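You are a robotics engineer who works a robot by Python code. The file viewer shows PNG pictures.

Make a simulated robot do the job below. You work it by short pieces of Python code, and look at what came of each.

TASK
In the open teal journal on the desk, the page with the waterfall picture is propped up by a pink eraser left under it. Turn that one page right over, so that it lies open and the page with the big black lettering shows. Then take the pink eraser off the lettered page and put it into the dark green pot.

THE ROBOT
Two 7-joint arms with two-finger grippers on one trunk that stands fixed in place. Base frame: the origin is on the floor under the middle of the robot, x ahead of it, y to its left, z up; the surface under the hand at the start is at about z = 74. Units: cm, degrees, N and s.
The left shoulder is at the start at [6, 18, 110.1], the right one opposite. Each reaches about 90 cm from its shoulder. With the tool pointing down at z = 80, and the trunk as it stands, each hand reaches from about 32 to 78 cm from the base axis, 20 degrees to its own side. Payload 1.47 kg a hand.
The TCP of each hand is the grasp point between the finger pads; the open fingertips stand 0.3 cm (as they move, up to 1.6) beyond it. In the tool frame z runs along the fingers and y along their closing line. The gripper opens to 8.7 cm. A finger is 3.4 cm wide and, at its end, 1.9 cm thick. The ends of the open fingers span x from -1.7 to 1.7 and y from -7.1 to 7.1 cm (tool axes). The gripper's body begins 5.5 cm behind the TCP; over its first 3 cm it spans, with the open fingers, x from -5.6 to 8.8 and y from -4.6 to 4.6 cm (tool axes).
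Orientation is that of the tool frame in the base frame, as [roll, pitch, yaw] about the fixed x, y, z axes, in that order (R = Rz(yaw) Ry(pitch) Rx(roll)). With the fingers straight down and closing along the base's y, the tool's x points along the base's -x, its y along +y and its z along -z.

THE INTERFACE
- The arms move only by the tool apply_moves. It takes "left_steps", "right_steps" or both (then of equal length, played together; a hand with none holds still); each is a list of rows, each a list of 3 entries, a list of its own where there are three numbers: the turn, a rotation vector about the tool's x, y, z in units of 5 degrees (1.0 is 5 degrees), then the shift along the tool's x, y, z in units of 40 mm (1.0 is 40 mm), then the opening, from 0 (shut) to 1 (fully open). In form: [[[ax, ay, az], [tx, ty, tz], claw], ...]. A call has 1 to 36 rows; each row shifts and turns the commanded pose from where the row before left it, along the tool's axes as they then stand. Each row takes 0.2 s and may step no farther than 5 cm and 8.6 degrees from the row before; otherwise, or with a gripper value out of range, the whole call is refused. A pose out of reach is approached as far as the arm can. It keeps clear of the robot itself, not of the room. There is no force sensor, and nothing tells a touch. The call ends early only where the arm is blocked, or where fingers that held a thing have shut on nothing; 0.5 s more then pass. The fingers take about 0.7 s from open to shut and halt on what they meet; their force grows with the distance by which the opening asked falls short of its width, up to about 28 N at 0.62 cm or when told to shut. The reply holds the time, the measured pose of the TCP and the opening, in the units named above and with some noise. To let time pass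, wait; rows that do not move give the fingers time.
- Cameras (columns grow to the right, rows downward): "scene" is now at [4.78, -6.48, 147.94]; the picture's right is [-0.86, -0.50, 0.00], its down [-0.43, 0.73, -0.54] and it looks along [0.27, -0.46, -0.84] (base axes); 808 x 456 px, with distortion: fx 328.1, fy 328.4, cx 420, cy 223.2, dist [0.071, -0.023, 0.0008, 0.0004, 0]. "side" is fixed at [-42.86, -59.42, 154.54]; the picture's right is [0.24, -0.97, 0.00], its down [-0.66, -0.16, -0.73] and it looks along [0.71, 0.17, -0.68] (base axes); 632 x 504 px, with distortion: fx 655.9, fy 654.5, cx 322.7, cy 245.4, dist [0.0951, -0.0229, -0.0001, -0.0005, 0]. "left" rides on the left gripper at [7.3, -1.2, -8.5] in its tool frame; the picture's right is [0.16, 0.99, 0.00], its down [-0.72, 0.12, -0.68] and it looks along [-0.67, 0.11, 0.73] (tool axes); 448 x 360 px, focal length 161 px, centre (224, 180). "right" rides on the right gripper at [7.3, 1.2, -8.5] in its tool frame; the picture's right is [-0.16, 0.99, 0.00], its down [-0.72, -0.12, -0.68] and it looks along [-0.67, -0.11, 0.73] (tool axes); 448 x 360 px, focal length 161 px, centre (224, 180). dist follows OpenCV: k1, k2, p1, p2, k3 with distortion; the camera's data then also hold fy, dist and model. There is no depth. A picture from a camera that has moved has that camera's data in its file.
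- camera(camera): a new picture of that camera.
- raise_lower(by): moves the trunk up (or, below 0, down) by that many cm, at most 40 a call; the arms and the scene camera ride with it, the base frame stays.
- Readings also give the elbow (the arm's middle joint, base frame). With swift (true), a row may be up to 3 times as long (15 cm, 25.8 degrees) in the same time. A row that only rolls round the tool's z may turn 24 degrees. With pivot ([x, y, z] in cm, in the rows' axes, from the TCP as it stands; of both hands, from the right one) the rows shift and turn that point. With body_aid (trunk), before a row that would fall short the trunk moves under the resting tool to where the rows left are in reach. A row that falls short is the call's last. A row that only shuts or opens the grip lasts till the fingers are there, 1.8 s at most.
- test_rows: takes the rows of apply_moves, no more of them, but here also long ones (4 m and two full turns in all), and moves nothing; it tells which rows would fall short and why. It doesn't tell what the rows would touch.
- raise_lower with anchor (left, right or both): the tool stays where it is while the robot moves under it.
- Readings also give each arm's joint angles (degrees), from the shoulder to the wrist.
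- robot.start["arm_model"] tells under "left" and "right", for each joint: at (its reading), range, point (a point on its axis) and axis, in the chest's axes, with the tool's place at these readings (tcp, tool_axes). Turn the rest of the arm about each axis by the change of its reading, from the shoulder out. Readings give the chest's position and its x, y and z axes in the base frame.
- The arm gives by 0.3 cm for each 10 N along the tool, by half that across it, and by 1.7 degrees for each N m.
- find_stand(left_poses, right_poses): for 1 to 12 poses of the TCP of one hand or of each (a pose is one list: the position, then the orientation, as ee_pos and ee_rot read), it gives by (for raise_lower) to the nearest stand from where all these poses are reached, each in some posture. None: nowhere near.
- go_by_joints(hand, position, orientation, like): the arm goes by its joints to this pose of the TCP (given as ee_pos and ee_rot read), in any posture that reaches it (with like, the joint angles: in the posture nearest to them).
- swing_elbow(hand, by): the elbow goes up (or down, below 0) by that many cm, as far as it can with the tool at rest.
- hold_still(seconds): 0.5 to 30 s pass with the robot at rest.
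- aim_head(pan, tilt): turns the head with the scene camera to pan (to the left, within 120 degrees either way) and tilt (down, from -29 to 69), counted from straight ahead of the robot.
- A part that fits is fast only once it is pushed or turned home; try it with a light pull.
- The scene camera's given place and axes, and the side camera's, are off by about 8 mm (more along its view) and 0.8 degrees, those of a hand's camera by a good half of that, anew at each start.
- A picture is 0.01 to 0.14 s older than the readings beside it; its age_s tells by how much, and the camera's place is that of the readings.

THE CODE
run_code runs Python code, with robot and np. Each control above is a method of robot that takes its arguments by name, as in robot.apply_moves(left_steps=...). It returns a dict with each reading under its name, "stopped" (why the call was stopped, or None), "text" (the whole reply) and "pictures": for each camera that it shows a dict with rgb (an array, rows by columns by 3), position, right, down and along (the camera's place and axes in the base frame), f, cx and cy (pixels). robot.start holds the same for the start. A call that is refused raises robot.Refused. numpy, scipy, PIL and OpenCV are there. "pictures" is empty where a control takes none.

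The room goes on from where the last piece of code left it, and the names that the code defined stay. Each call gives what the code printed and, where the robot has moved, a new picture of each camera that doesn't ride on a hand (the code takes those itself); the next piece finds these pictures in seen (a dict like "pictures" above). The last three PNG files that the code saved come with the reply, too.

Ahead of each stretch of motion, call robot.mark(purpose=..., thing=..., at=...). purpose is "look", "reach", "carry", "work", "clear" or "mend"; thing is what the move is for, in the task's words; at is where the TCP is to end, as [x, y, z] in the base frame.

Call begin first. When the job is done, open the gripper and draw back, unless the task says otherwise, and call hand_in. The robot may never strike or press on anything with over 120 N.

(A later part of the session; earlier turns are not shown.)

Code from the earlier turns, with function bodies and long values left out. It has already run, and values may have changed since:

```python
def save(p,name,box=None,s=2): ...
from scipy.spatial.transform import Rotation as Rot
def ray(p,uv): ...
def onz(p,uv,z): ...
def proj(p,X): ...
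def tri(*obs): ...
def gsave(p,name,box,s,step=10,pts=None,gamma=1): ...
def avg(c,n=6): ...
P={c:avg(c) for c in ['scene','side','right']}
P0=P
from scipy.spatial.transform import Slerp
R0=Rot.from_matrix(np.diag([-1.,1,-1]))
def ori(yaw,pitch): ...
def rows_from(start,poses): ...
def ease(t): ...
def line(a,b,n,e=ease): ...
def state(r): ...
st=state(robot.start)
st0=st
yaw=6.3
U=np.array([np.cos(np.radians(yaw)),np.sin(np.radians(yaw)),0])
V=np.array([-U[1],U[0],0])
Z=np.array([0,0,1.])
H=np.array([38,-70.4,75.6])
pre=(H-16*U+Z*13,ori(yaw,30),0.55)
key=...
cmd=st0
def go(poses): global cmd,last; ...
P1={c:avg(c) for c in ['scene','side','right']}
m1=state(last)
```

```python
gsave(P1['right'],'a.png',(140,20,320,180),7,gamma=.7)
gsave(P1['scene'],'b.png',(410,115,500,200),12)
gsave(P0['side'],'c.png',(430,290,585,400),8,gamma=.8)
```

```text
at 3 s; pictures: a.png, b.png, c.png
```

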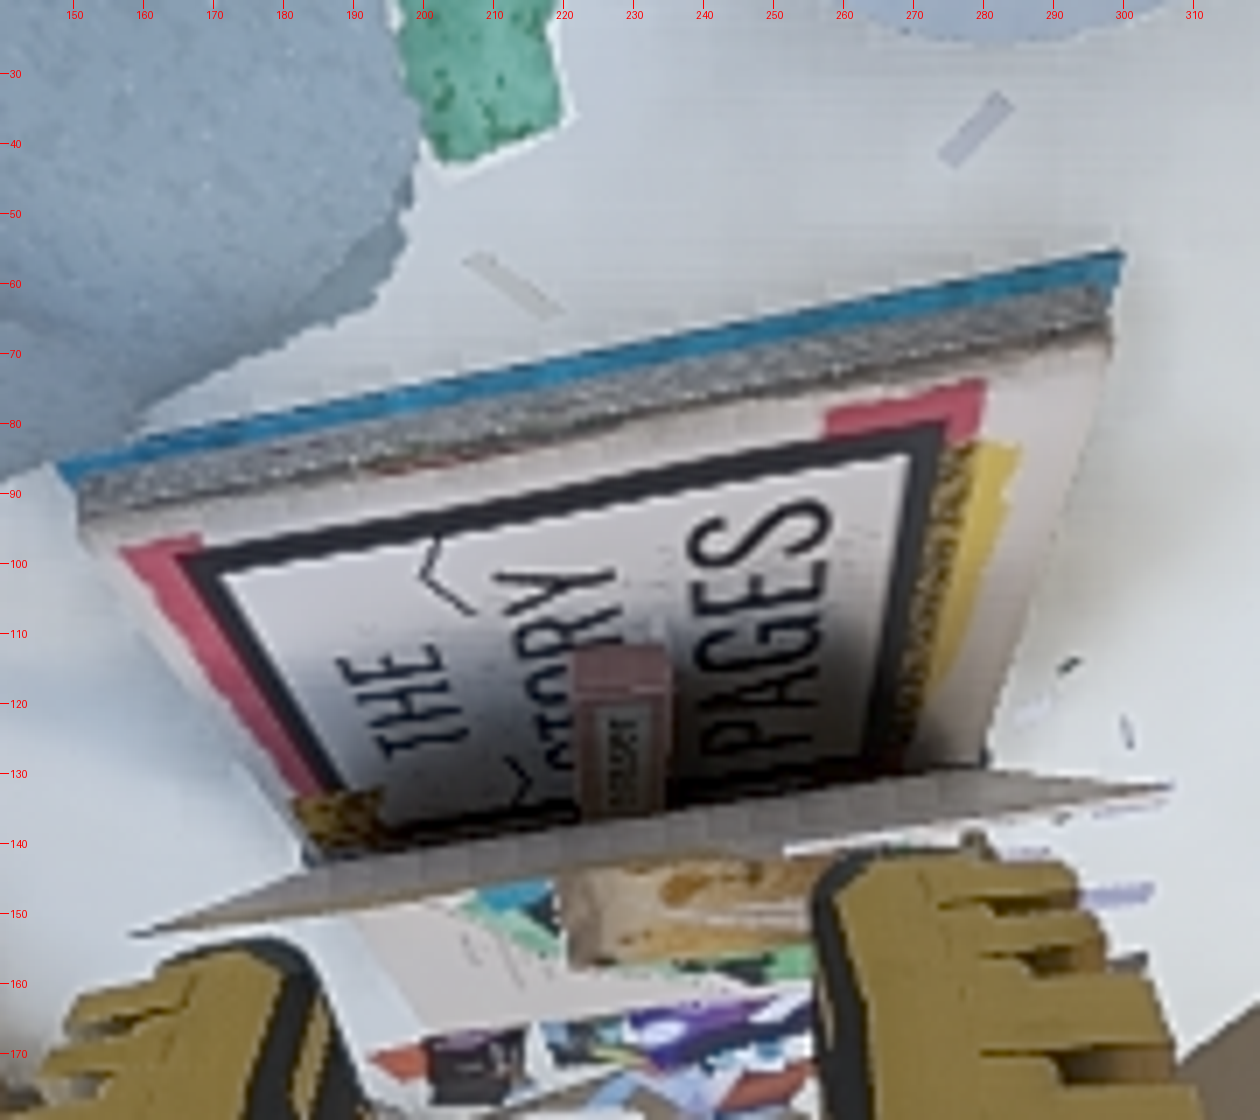

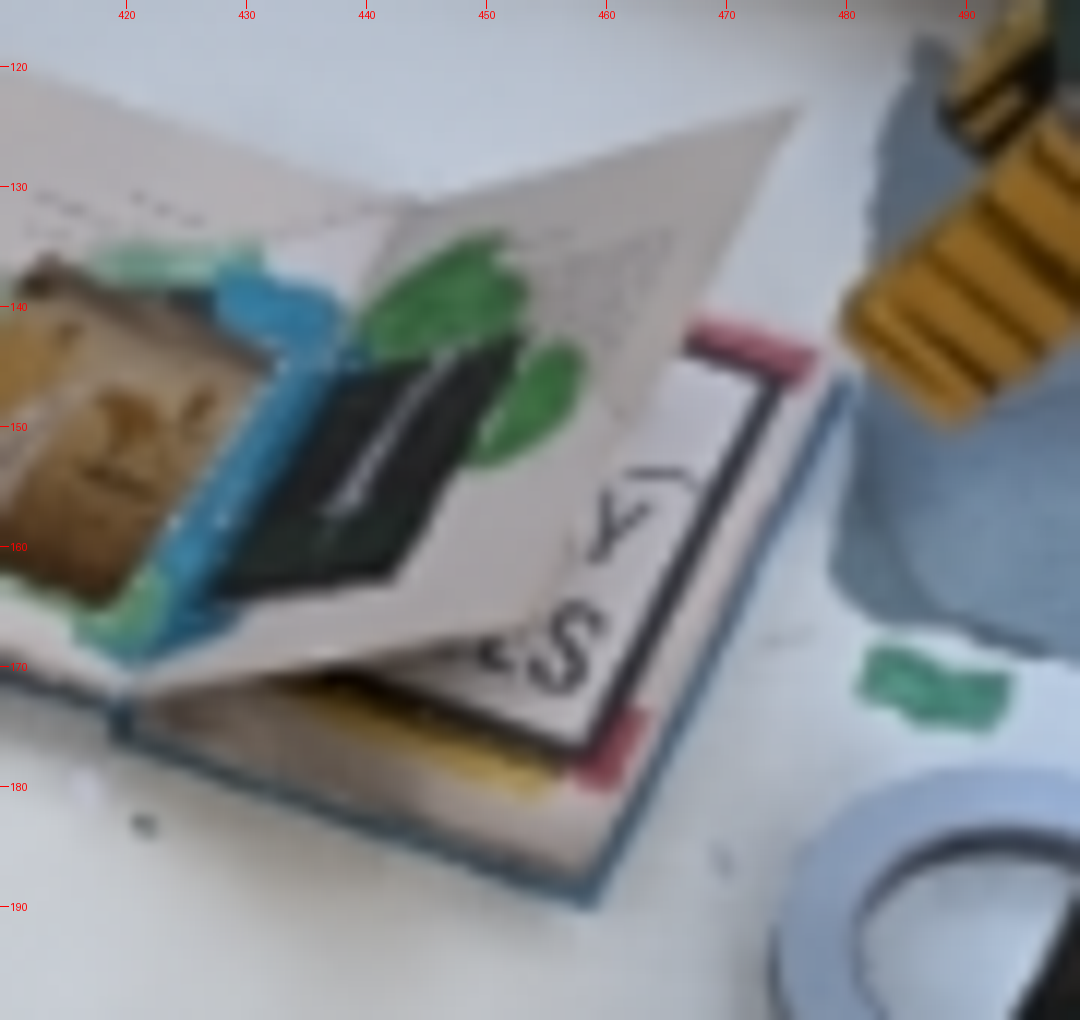

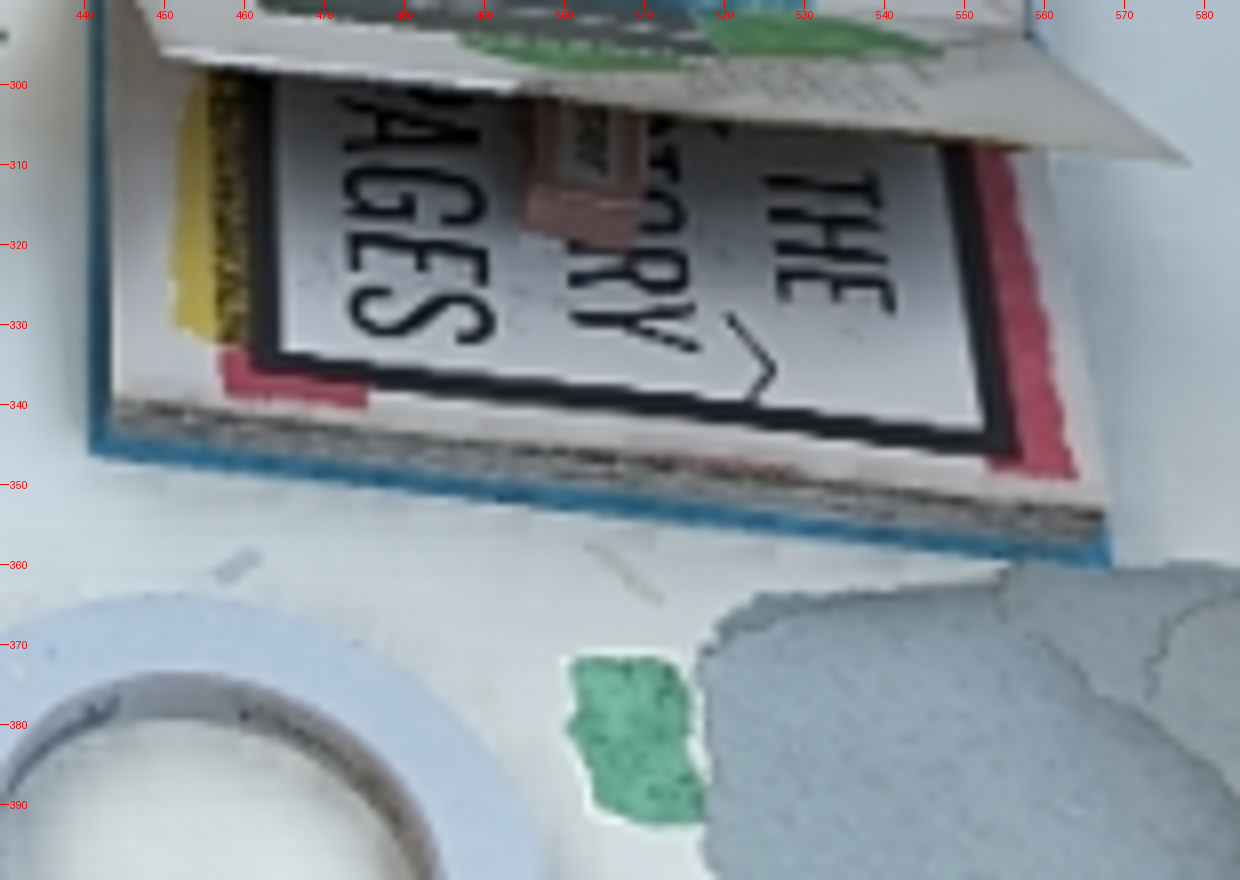

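```python
from scipy.optimize import least_squares
views={'S':(P0['side'],'side'),'C':(P0['scene'],'scene'),'R0':(P0['right'],'hand'),'R1':(P1['right'],'hand')}
obs={
'left_far':{'S':(549.7,243.3),'R0':(131.7,119),'C':(409.2,119.5),'R1':(200.5,167.3)},
'left_near':{'S':(444.3,233.6),'R0':(191.5,101.5),'C':(383,158)},
'spine_near':{'S':(444,282.3),'R0':(170.5,45.3),'C':(420,171.5)},
'spine_far':{'S':(557,292.7),'R0':(100.5,71.7),'C':(443,131.7)},
'page_far':{'S':(578.5,310),'R0':(33.5,12.3),'C':(476.3,122.8),'R1':(157.3,153.2)},
'page_near':{'S':(449.8,296.5),'C':(454,166.2),'R1':(307.3,131.8)},
'photo1':{'S':(456.3,248),'R0':(178,89.5),'C':(397.8,157.5)},
'photo2':{'S':(455.5,277),'R0':(164.5,56.3),'C':(418.3,165)},
'photo3':{'S':(516.5,285.3),'R0':(126.5,67),'C':(432,144.3)},
'photo4':{'S':(516.3,254.8),'R0':(143.5,99),'C':(412.5,135.8),'R1':(220.8,158)},
'wf1':{'R0':(137.3,10),'C':(442.3,162.8),'S':(462,290.5)},
'wf2':{'R0':(96.5,26.3),'C':(453.3,142.2)},
'T_dot':{'S':(429,294.3),'R0':(178.3,32.3),'C':(421.4,183.3),'R1':(292.1,114.4)},
'T_orange':{'S':(570.7,230.8),'C':(397.9,110),'R1':(192,170.3),'R0':(135.3,139.8)},
'T_purple':{'S':(505.7,234.3),'R0':(163.5,123.5),'C':(388.7,134.7)},
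'T_corner':{'S':(370,136),'R0':(264,175.5),'C':(260,165.5)},
'T_scrap':{'S':(459.2,360.2),'C':(469.7,186),'R1':(278.8,38)},
'T_scrap2':{'S':(507.6,361),'C':(474.8,167.5),'R1':(212.7,60.3)},
'T_sliver':{'S':(414.5,278.5),'R0':(195,47.7),'R1':(300.4,124)},
'cov_near':{'S':(440.5,346.3),'C':(459,190.3),'R1':(300.2,55.2)},
'cov_far':{'S':(568.3,360.5),'C':(480.5,146.3),'R1':(147.2,86)},
'L_in_near':{'S':(464.3,333.3),'C':(457.8,176.3),'R1':(269.3,84.3)},
'L_in_far':{'S':(552.3,343.2),'C':(472.7,146.8),'R1':(170.3,101.5)},
'L_red_near':{'S':(457.5,338.6),'C':(460.7,180.6),'R1':(280.3,73.5)},
'L_red_far':{'S':(564,349.3),'C':(477.8,143.8),'R1':(156.3,98)},
'L_chev':{'S':(526,335.7),'R1':(199.6,101.6)},
'er_bn':{'S':(495,318.5),'R1':(235,111.5)},
'er_bf':{'S':(508.3,320.7),'R1':(221.2,112.5)},
'er_tn':{'S':(495.7,312.7),'R1':(235.3,117.5)},
'er_tf':{'S':(509.7,315),'R1':(221.3,118.5)},
}
def adj(p,d):
    M=np.stack([p['right'],p['down'],p['along']],1)
    u,s,vt=np.linalg.svd(M); M=u@vt
    q=dict(p); q['position']=p['position']+M@d[:3]
    N=M@Rot.from_rotvec(d[3:],degrees=True).as_matrix()
    q['right'],q['down'],q['along']=N.T
    return q
def BA(extra=None,show=True):
    names=list(obs); hv=[k for k in views if views[k][1]=='hand']
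    X0=np.array([tri(*[(views[v][0],uv) for v,uv in obs[n].items()])[0] for n in names])
    nc=18+6*len(hv)
    def cams(x):
        D={'side':x[0:6],'scene':x[6:12],'hand':x[12:18]}
        return {k:adj(p,D[t]+(x[18+6*hv.index(k):24+6*hv.index(k)] if t=='hand' else 0)) for k,(p,t) in views.items()}
    def f(x):
        cs=cams(x); X=x[nc+1:].reshape(-1,3); r=[]
        for v in views:
            idx=[i for i,n in enumerate(names) if v in obs[n]]
            if idx: r+=list(((proj(cs[v],X[idx])-np.array([obs[names[i]][v] for i in idx]))/.5).ravel())
        r+=list(x[:12]/np.array([.5,.5,.8,.5,.5,.5]*2))+list(x[12:18]/np.array([.3,.3,.4,.3,.3,.3]))
        r+=list(x[18:nc]/np.array([.04,.04,.04,.08,.08,.08]*len(hv)))
        r+=[(X[i,2]-x[nc])/.05 for i,n in enumerate(names) if n.startswith('T_')]+[(x[nc]-74)/.4]
        if extra: r+=extra(cs,dict(zip(names,X)))
        return np.array(r)
    s=least_squares(f,np.r_[np.zeros(nc),74,X0.ravel()],loss='soft_l1')
    X=dict(zip(names,s.x[nc+1:].reshape(-1,3)))
    sd=np.sqrt(np.diag(np.linalg.inv(s.jac.T@s.jac)))
    print('cost',s.cost,len(s.fun)-len(s.x),'off',s.x[:18].round(2),'table',s.x[nc].round(2),sd[nc].round(2))
    if show:
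        for i,n in enumerate(names): print(n,X[n].round(2),sd[nc+1+3*i:nc+4+3*i].round(2))
    return cams(s.x),X,s.x
cs,X,xo=BA()
```

```text
cost 20.29599834568946 95 off [ 0.12 -0.1   0.52  0.37  0.22 -0.46 -0.23 -0.26 -0.11 -0.13  0.02 -0.08
  0.06  0.02 -0.49 -0.3  -0.01 -0.05] table 73.93 0.19
left_far [ 50.73 -78.14  76.24] [0.33 0.34 0.24]
left_near [ 48.88 -60.01  76.16] [0.3  0.32 0.27]
spine_near [ 37.12 -61.3   75.65] [0.31 0.31 0.23]
spine_far [ 39.05 -79.24  75.93] [0.33 0.32 0.24]
page_far [ 29.37 -80.45  82.55] [0.33 0.3  0.2 ]
page_near [ 27.22 -62.27  82.67] [0.31 0.28 0.21]
photo1 [ 45.5  -62.47  76.18] [0.31 0.32 0.25]
photo2 [ 38.7  -63.13  75.85] [0.31 0.32 0.24]
photo3 [ 39.24 -72.88  75.78] [0.32 0.31 0.23]
photo4 [ 46.4  -72.58  76.03] [0.33 0.32 0.23]
wf1 [ 31.58 -64.07  80.  ] [0.32 0.29 0.21]
wf2 [ 32.35 -72.42  80.35] [0.32 0.39 0.39]
T_dot [ 35.35 -59.18  73.93] [0.31 0.3  0.19]
T_orange [ 58.   -82.31  73.93] [0.34 0.37 0.19]
T_purple [ 54.19 -70.91  73.92] [0.31 0.34 0.2 ]
T_corner [ 79.99 -40.58  73.94] [0.44 0.4  0.2 ]
T_scrap [ 22.84 -65.28  73.94] [0.32 0.29 0.19]
T_scrap2 [ 24.55 -72.36  73.93] [0.32 0.29 0.19]
T_sliver [ 38.45 -56.35  73.93] [0.3  0.31 0.19]
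cov_near [ 24.73 -62.26  74.08] [0.32 0.29 0.22]
cov_far [ 26.8  -81.02  74.23] [0.37 0.31 0.28]
L_in_near [ 26.97 -65.51  75.53] [0.33 0.29 0.23]
L_in_far [ 28.43 -78.52  75.45] [0.36 0.31 0.26]
L_red_near [ 25.58 -64.56  75.57] [0.32 0.29 0.23]
L_red_far [ 27.5  -80.08  75.63] [0.36 0.31 0.26]
L_chev [ 29.28 -74.73  75.08] [0.94 0.33 0.92]
er_bn [ 30.59 -69.8   76.19] [0.46 0.29 0.38]
er_bf [ 30.87 -71.84  75.93] [0.55 0.3  0.47]
er_tn [ 31.45 -69.78  76.58] [0.47 0.29 0.38]
er_tf [ 31.73 -71.91  76.34] [0.57 0.3  0.48]
at 3 s; pictures: none, as the robot has not moved
```

```python
from scipy.interpolate import CubicSpline, PchipInterpolator
H=np.array([38.1,-70.3,75.75])
def Foff(th):
    t=np.radians(th); return 1.2*np.array([np.sin(t),-np.cos(t)])+1.7*np.array([np.cos(t),np.sin(t)])
d=cmd[0]-H; F0=np.array([d@U,d[2]])+Foff(30); v0=d@V
r=9.3
arc=lambda a:(-r*np.cos(np.radians(a)),r*np.sin(np.radians(a)))
K=[(*F0,30),(-13.2,8.2,37),(-11.6,5.1,42),(-9.4,4.4,43),(*arc(35),43),(*arc(50),41),(*arc(70),35),(*arc(90),26),(*arc(105),18),(*arc(120),11)]
K=np.array(K); s=np.r_[0,np.cumsum(np.linalg.norm(np.diff(K[:,:2],axis=0),axis=1))]
sp=CubicSpline(s,K[:,:2],bc_type='natural'); thp=PchipInterpolator(s,K[:,2])
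def prof(n,a=3):
    w=np.minimum(1,np.minimum(np.arange(1,n+1),np.arange(n,0,-1))/a); return np.cumsum(w)/w.sum()
poses=[]
for e in prof(21):
    th=float(thp(e*s[-1])); T=sp(e*s[-1])-Foff(th)
    poses.append((H+T[0]*U+T[1]*Z+V*(v0+(0.2-v0)*e),ori(yaw,th),.55)); print(sp(e*s[-1]).round(1),poses[-1][0].round(1),round(th))
t=robot.test_rows(right_steps=rows_from(cmd,poses))['text']; print(t)
assert 'every row' in t
robot.mark(purpose='work',thing='page with the waterfall picture',at=[float(x) for x in poses[-1][0]])
go(poses)
P2={c:avg(c) for c in ['scene','side','right']}; m2=state(last)
gsave(P2['right'],'a.png',(0,0,448,360),3,step=20,gamma=.8)
gsave(P2['side'],'b.png',(380,170,632,400),5,gamma=.8)
gsave(P2['scene'],'c.png',(330,60,560,230),6)
```

```text
[-14.   12.2] [ 22.2 -72.1  88.1] 31
[-13.8  11.3] [ 22.3 -72.1  87.2] 32
[-13.6  10. ] [ 22.5 -72.1  85.8] 34
[-13.3   8.6] [ 22.8 -72.   84.3] 36
[-12.9   7.2] [ 23.2 -72.   82.9] 39
[-12.4   6. ] [ 23.8 -71.9  81.5] 41
[-11.4   5. ] [ 24.7 -71.8  80.5] 42
[-10.1   4.4] [ 26.  -71.6  79.9] 43
[-8.8  4.6] [ 27.3 -71.5  80. ] 43
[-7.6  5.3] [ 28.5 -71.3  80.8] 43
[-6.7  6.4] [ 29.4 -71.2  81.9] 42
[-5.7  7.3] [ 30.3 -71.1  82.9] 41
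[-4.6  8.1] [ 31.5 -70.9  83.8] 38
[-3.3  8.7] [ 32.7 -70.8  84.4] 35
[-2.   9.1] [ 34.  -70.6  84.9] 32
[-0.6  9.3] [ 35.4 -70.5  85.3] 28
[0.7 9.3] [ 36.8 -70.3  85.4] 24
[2.1 9.1] [ 38.2 -70.1  85.4] 19
[3.4 8.6] [ 39.5 -70.   85.1] 15
[4.2 8.3] [ 40.4 -69.9  84.8] 12
[4.6 8.1] [ 40.8 -69.8  84.7] 11
every row is in reach
stopped None t 7.9 meas [ 41.03 -69.71  84.68] [-180.0, 11.2, -173.8] gap 4.78 err [0.22 0.09 0.02] [ 0.02 -0.2   0.1 ] elbow [21.58, -48.17, 123.84] [55.8, 44.5, -5.1, 71.8, 5.3, 42.1, -70.1] [3.03, -0.1, 110.0]
at 8 s; pictures: scene, side, a.png, b.png, c.png
```

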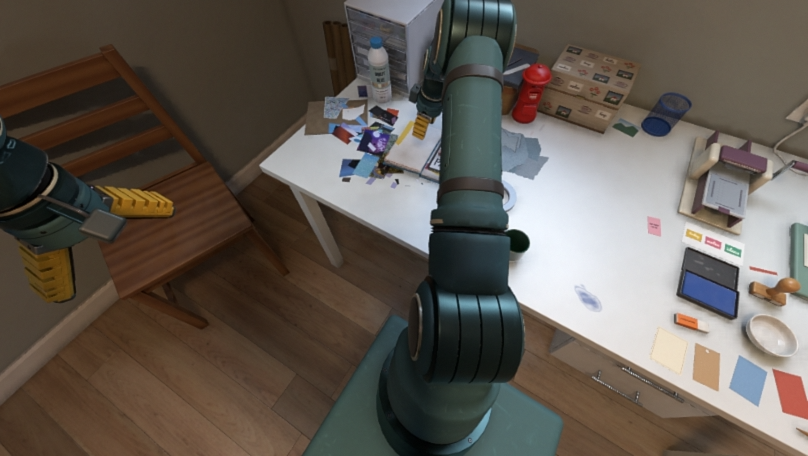

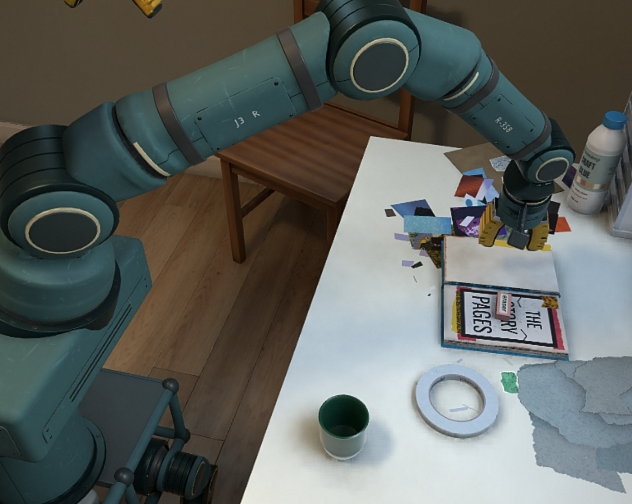

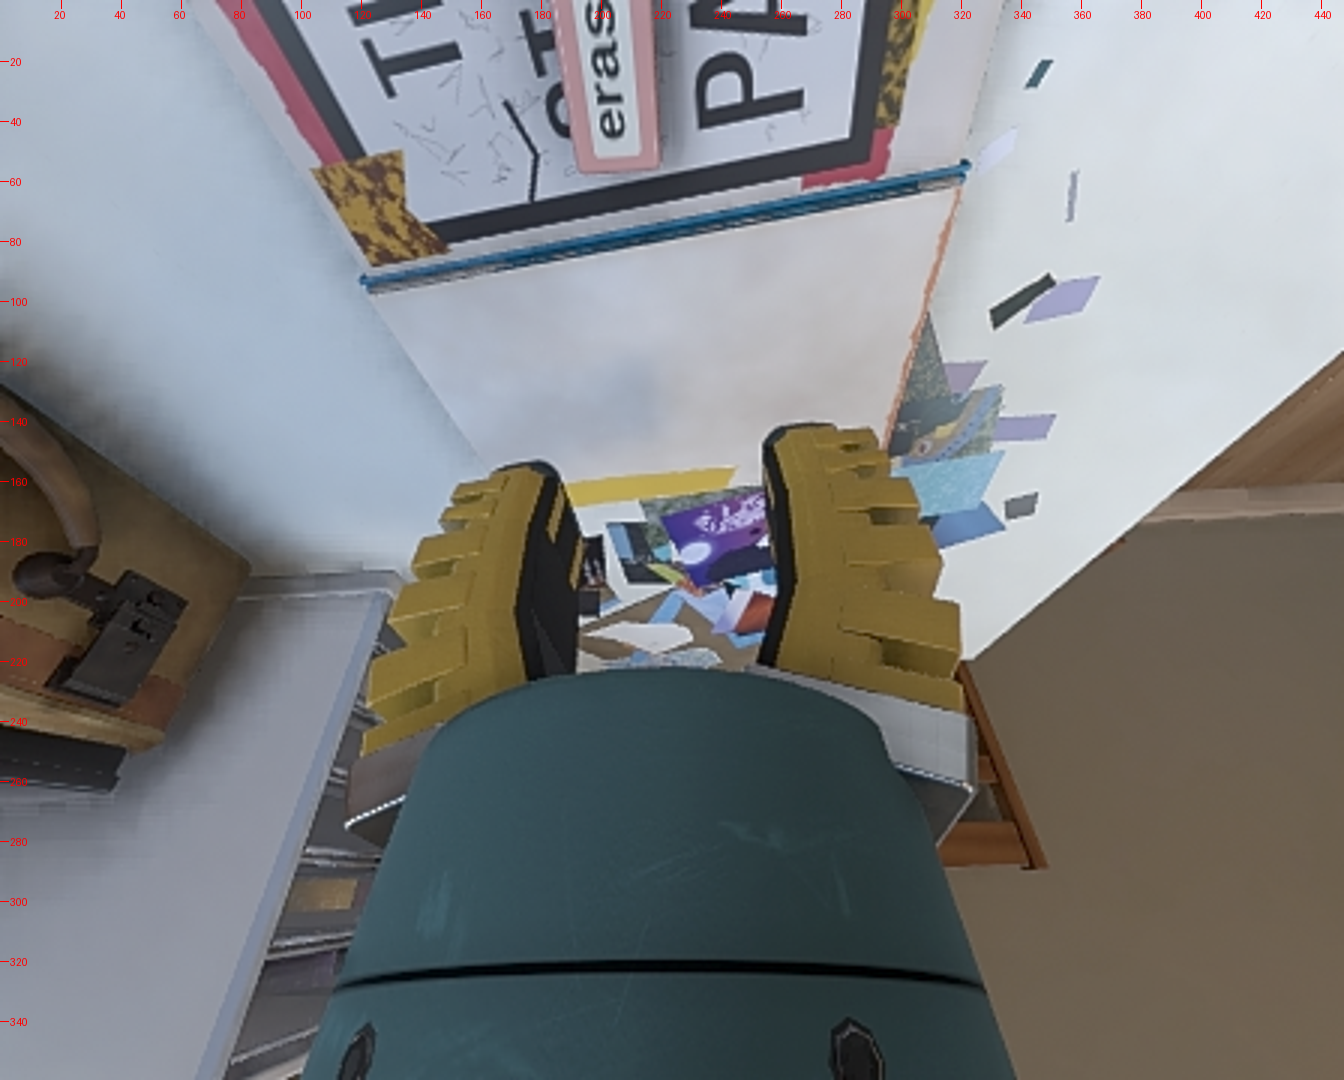

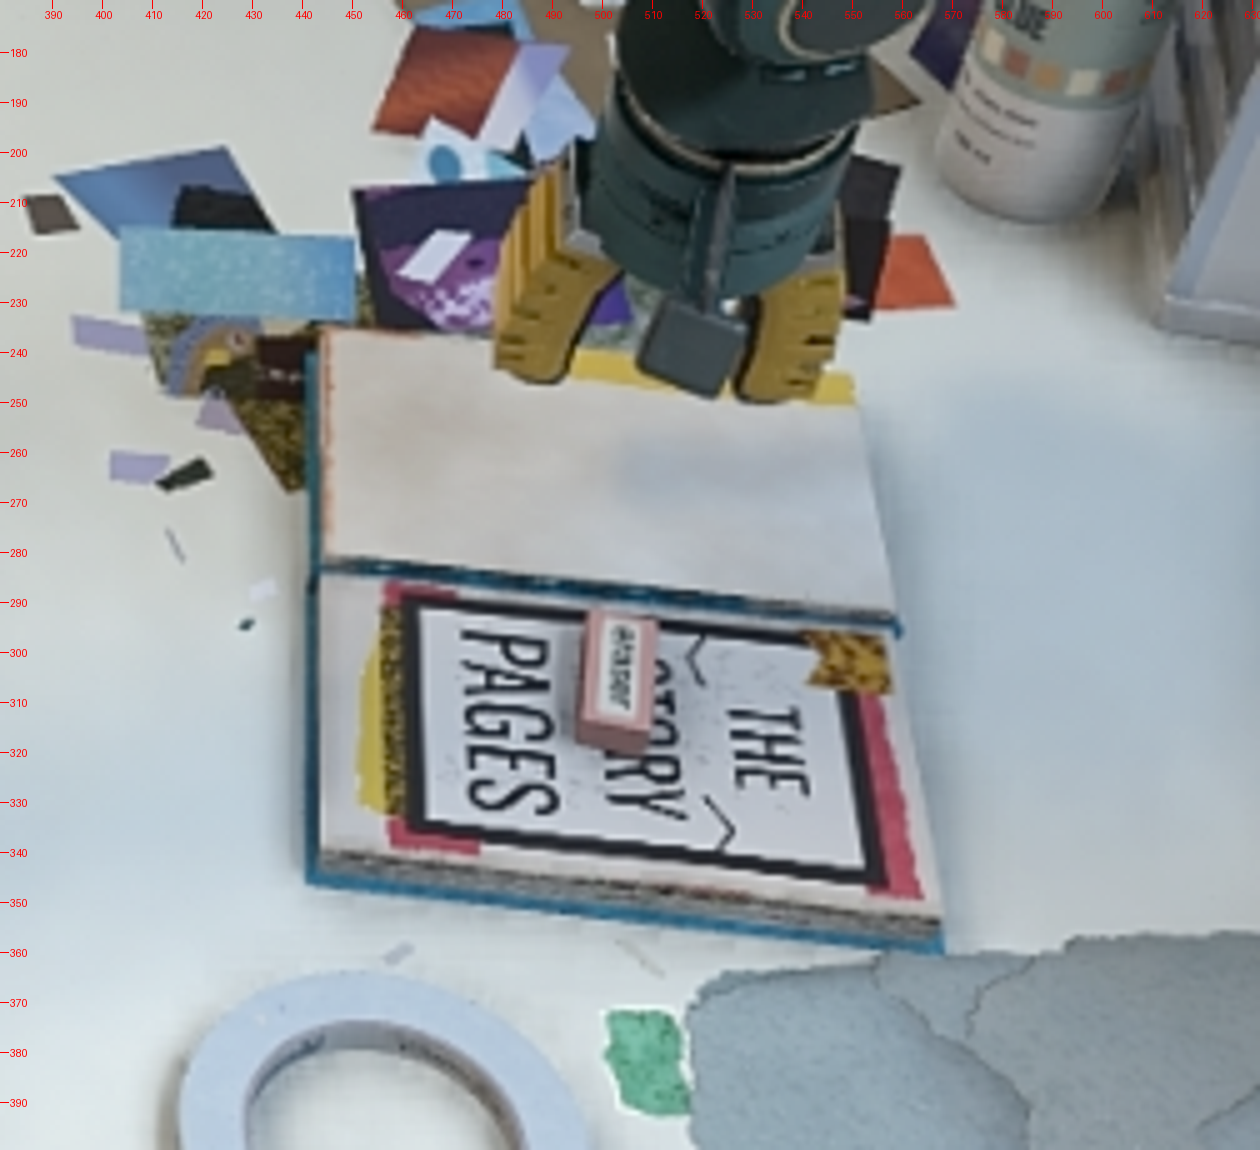

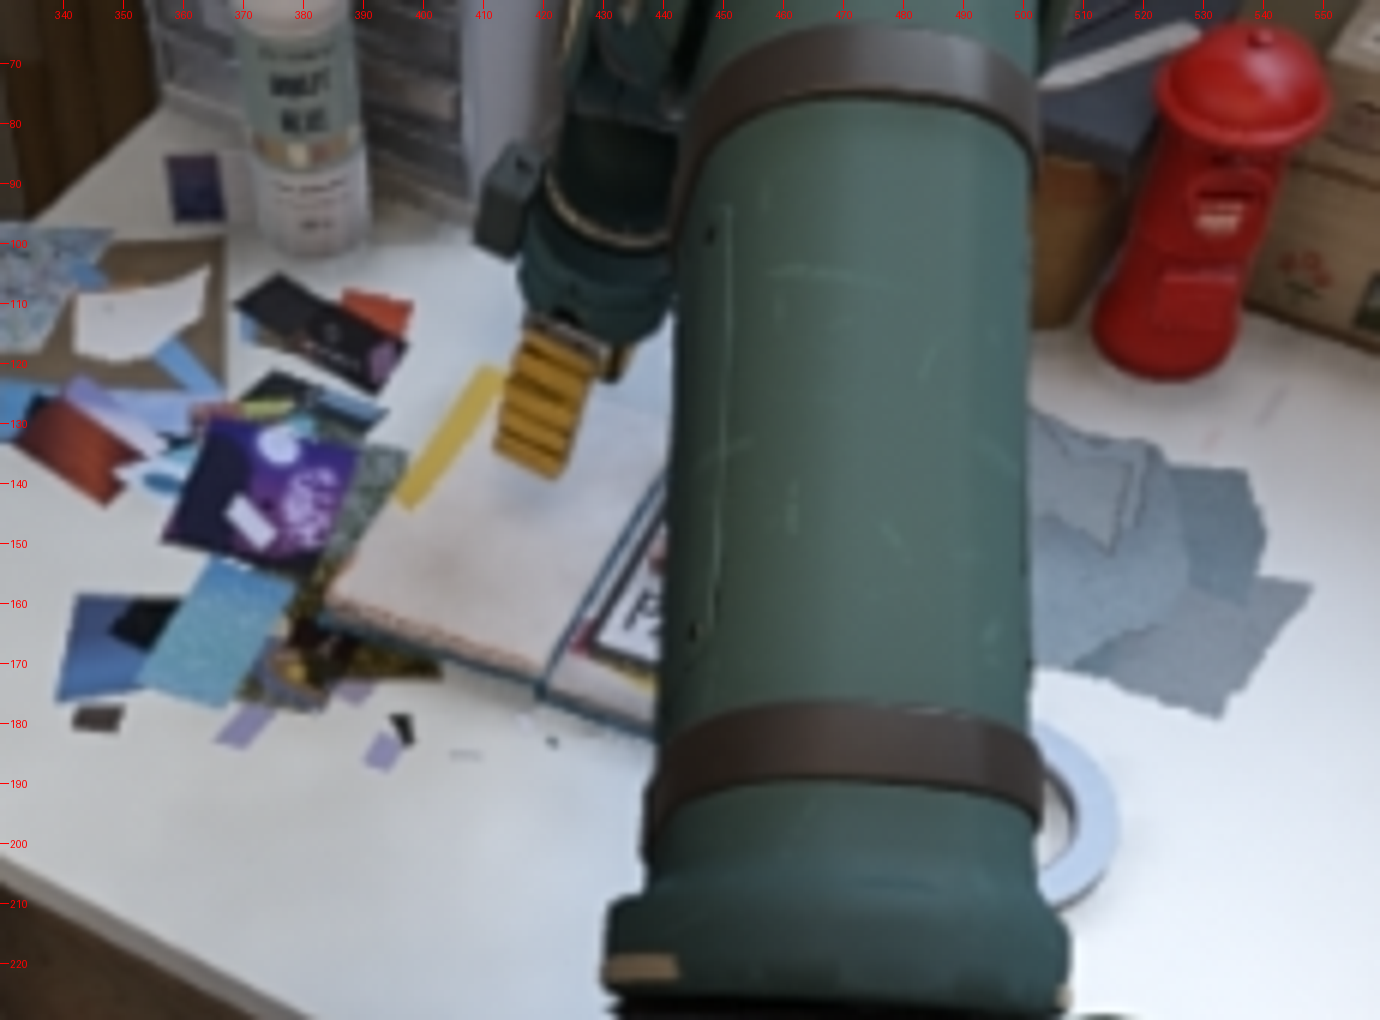

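```python
gsave(P2['right'],'a.png',(150,0,380,120),6,gamma=.9)
gsave(P2['side'],'b.png',(450,275,540,345),14,step=5,gamma=.9)
gsave(P2['scene'],'c.png',(490,215,550,275),14,step=5,gamma=.6)
```

```text
at 8 s; pictures: a.png, b.png, c.png
```

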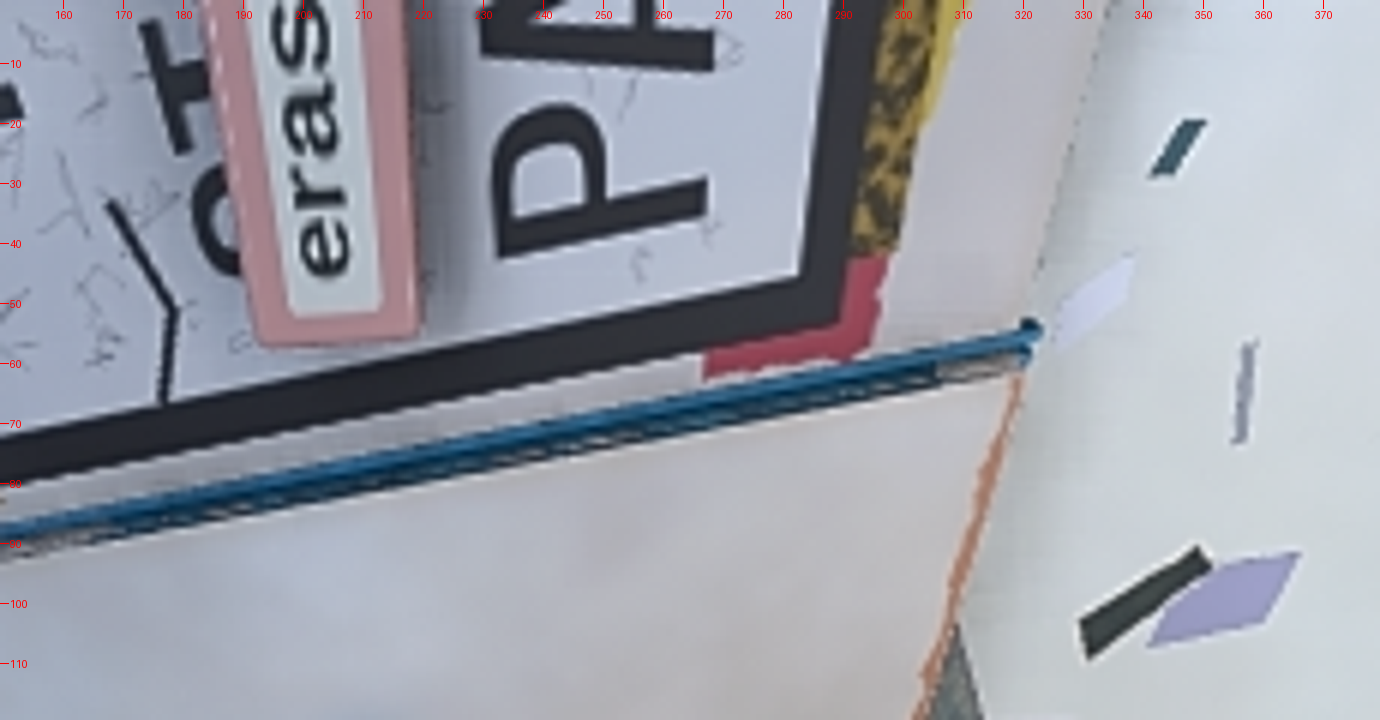

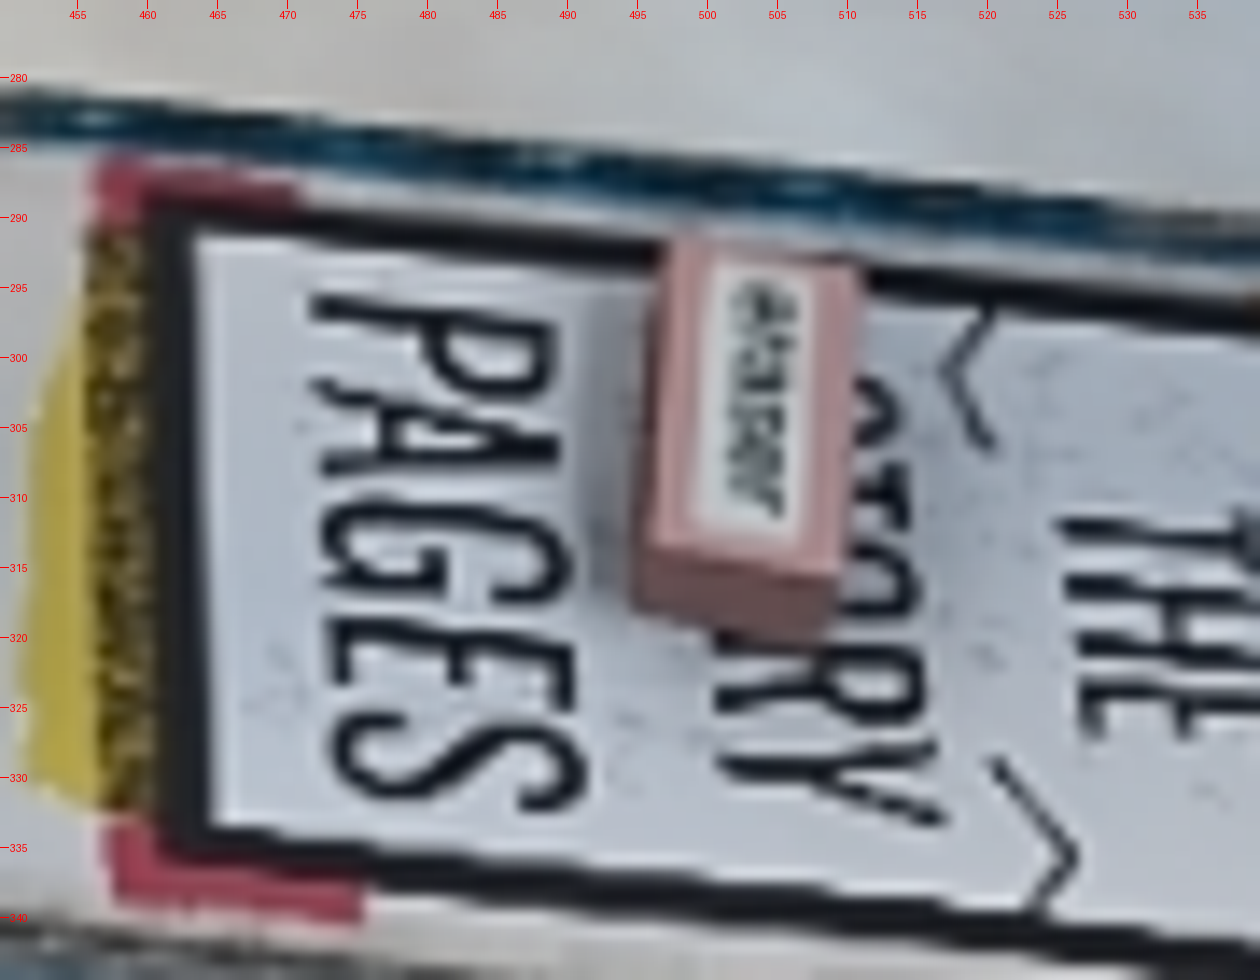

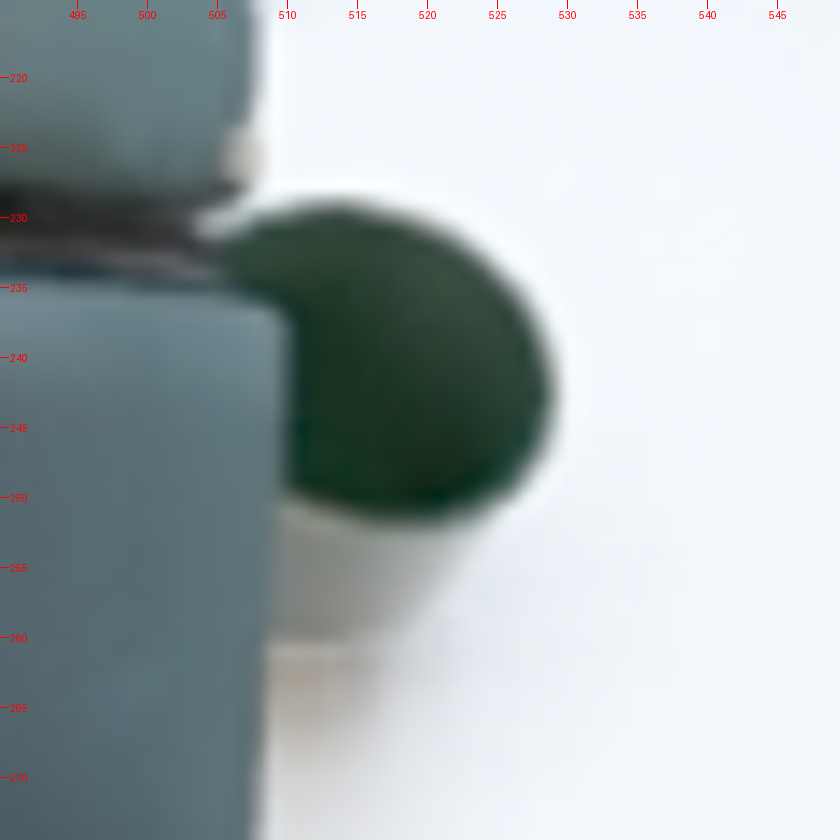

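```python
views['R2']=(P2['right'],'hand')
obs['T_dot']['R2']=(345.8,24.1); obs['T_sliver']['R2']=(357,64.8); obs['T_purple']['R2']=(219.7,171)
obs['L_in_sp']={'S':(463.2,291.2),'R2':(282.3,45.3)}
obs['L_chev2']={'S':(517.2,300.9),'R2':(178.2,51.3),'R1':(214.2,131.8)}
obs['L_P']={'S':(471.5,296.5),'R2':(267.3,32)}
obs['L_red_sp']={'S':(470.8,287.5),'R2':(266.5,63)}
obs['T_black']={'S':(416.3,264.3),'R0':(199.4,65.8),'R2':(340.3,100),'C':(396.5,180.8)}
obs['er_sn']={'S':(497,291.3),'R2':(219.3,55.7)}
obs['er_sf']={'S':(511.2,293.5),'R2':(192,57.7)}
obs['er_tn']['S']=(496,313.2); obs['er_tf']['S']=(509.7,315.7)
def extra(cs,X):
    zs=np.array([X[n][2] for n in X if n.startswith('L_') or n.startswith('er_b')])
    zt=np.array([X[n][2] for n in ['er_sn','er_sf','er_tn','er_tf']])
    return list((zs-zs.mean())/.08)+list((zt-zt.mean())/.05)
cs,X,xo=BA(extra)
C2=adj(P2['scene'],xo[6:12])
print('pot rim',tri((cs['S'],(343.3,416.3)),(C2,(516.2,240.5))))
pz=tri((cs['S'],(343.3,416.3)),(C2,(516.2,240.5)))[0][2]
for uv in [(318,416),(368.7,416),(343,393.8),(343,438.8)]: print(onz(cs['S'],uv,pz).round(2))
for uv in [(513.5,228.8),(529.2,243),(519,252.2)]: print(onz(C2,uv,pz).round(2))
print('base front',onz(cs['S'],(342.5,459.3),73.95))
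```

```text
cost 28.1313870953258 130 off [ 0.06 -0.07  0.13  0.32  0.19 -0.43 -0.15 -0.16 -0.34 -0.16  0.09 -0.09
  0.01 -0.02 -0.76 -0.27  0.06 -0.01] table 73.93 0.17
left_far [ 50.53 -78.16  76.2 ] [0.28 0.31 0.23]
left_near [ 48.69 -59.99  76.13] [0.25 0.29 0.26]
spine_near [ 36.89 -61.27  75.64] [0.24 0.28 0.22]
spine_far [ 38.83 -79.26  75.91] [0.26 0.29 0.23]
page_far [ 29.12 -80.47  82.56] [0.26 0.27 0.17]
page_near [ 26.99 -62.26  82.66] [0.24 0.26 0.19]
photo1 [ 45.3  -62.45  76.16] [0.26 0.29 0.25]
photo2 [ 38.47 -63.11  75.84] [0.25 0.3  0.23]
photo3 [ 39.02 -72.89  75.76] [0.25 0.29 0.22]
photo4 [ 46.19 -72.58  76.01] [0.28 0.29 0.22]
wf1 [ 31.33 -64.06  80.02] [0.24 0.27 0.19]
wf2 [ 32.11 -72.43  80.34] [0.25 0.37 0.39]
T_dot [ 35.13 -59.15  73.92] [0.23 0.27 0.18]
T_orange [ 57.79 -82.32  73.92] [0.28 0.32 0.18]
T_purple [ 53.91 -70.93  73.9 ] [0.26 0.3  0.18]
T_corner [ 79.8  -40.52  73.93] [0.38 0.35 0.18]
T_scrap [ 22.58 -65.27  73.93] [0.25 0.27 0.18]
T_scrap2 [ 24.29 -72.36  73.93] [0.26 0.27 0.18]
T_sliver [ 38.21 -56.32  73.92] [0.23 0.28 0.18]
cov_near [ 24.48 -62.24  74.06] [0.25 0.27 0.21]
cov_far [ 26.55 -81.04  74.21] [0.3  0.29 0.27]
L_in_near [ 26.74 -65.5   75.51] [0.25 0.27 0.19]
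L_in_far [ 28.14 -78.52  75.49] [0.27 0.28 0.19]
L_red_near [ 25.36 -64.55  75.52] [0.25 0.27 0.19]
L_red_far [ 27.34 -80.14  75.52] [0.27 0.28 0.19]
L_chev [ 28.61 -74.67  75.5 ] [0.27 0.27 0.19]
er_bn [ 31.02 -69.82  75.53] [0.28 0.28 0.2 ]
er_bf [ 31.06 -71.87  75.51] [0.27 0.28 0.19]
er_tn [ 30.96 -69.81  76.75] [0.28 0.27 0.2 ]
er_tf [ 30.95 -71.89  76.75] [0.28 0.27 0.21]
L_in_sp [ 35.83 -64.59  75.47] [0.23 0.27 0.19]
L_chev2 [ 35.74 -73.16  75.52] [0.23 0.27 0.19]
L_P [ 34.94 -65.98  75.48] [0.23 0.27 0.19]
L_red_sp [ 36.99 -65.7   75.48] [0.23 0.27 0.19]
T_black [ 41.71 -56.12  73.95] [0.23 0.28 0.18]
er_sn [ 35.86 -69.78  76.75] [0.23 0.27 0.2 ]
er_sf [ 35.87 -71.93  76.75] [0.23 0.27 0.2 ]
pot rim (array([  4.57, -51.02,  80.2 ]), [0.1, 0.1])
[  3.9  -47.88  80.2 ]
[  5.52 -54.25  80.2 ]
[  8.01 -50.28  80.2 ]
[  1.5  -51.73  80.2 ]
[  6.25 -53.65  80.2 ]
[  1.65 -51.84  80.2 ]
[  2.81 -48.34  80.2 ]
base front [  2.25976599 -51.67464408  73.95      ]
at 8 s; pictures: none, as the robot has not moved
```

```python
gsave(P2['right'],'a.png',(130,130,310,235),7,gamma=.6)
gsave(P0['scene'],'b.png',(0,170,190,315),7,gamma=.7)
key=[(np.array([30.8,-70.85,80.6]),ori(0,45),.5),(np.array([32.2,-70.85,78]),ori(0,45),.5),(np.array([31,-70.3,85]),ori(0,40),.5),(np.array([6,-51,89]),ori(0,-20),.5),(np.array([5.5,-51,83]),ori(0,-25),.5)]
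print(robot.test_rows(right_steps=rows_from(cmd,key))['text'])
def tool2base(m,pts): return m[0]+m[1].apply(np.array(pts,float))
fp=[[sx*1.7,sy*2.6,1.3] for sx in(1,-1) for sy in (1,-1)]
print(proj(cs['R2'],tool2base(m2,fp)),proj(P2['right'],tool2base(m2,fp)))
print(m2[1].inv().apply(cs['R2']['position']-m2[0]),m2[1].inv().apply(P2['right']['position']-m2[0]),m1[1].inv().apply(P1['right']['position']-m1[0]))
q=dict(cs['S']);q['rgb']=P2['side']['rgb']
gsave(q,'c.png',(470,190,560,260),12,pts=tool2base(m2,fp+[[0,0,0]]),gamma=.7)
```

```text
every row is in reach
[[258.65346048 143.10226649]
 [189.2428156  152.76559898]
 [259.14248371 177.48955233]
 [200.74401182 184.28492038]] [[261.35580333 141.21525601]
 [187.21890117 151.68357176]
 [261.47913504 178.05275619]
 [199.70872833 185.26037996]]
[ 8.01610955  1.06903295 -8.97995444] [ 7.49323039  0.97631418 -8.42591295] [ 7.3207986   1.01376889 -8.51234871]
at 8 s; pictures: scene, side, a.png, b.png, c.png
```

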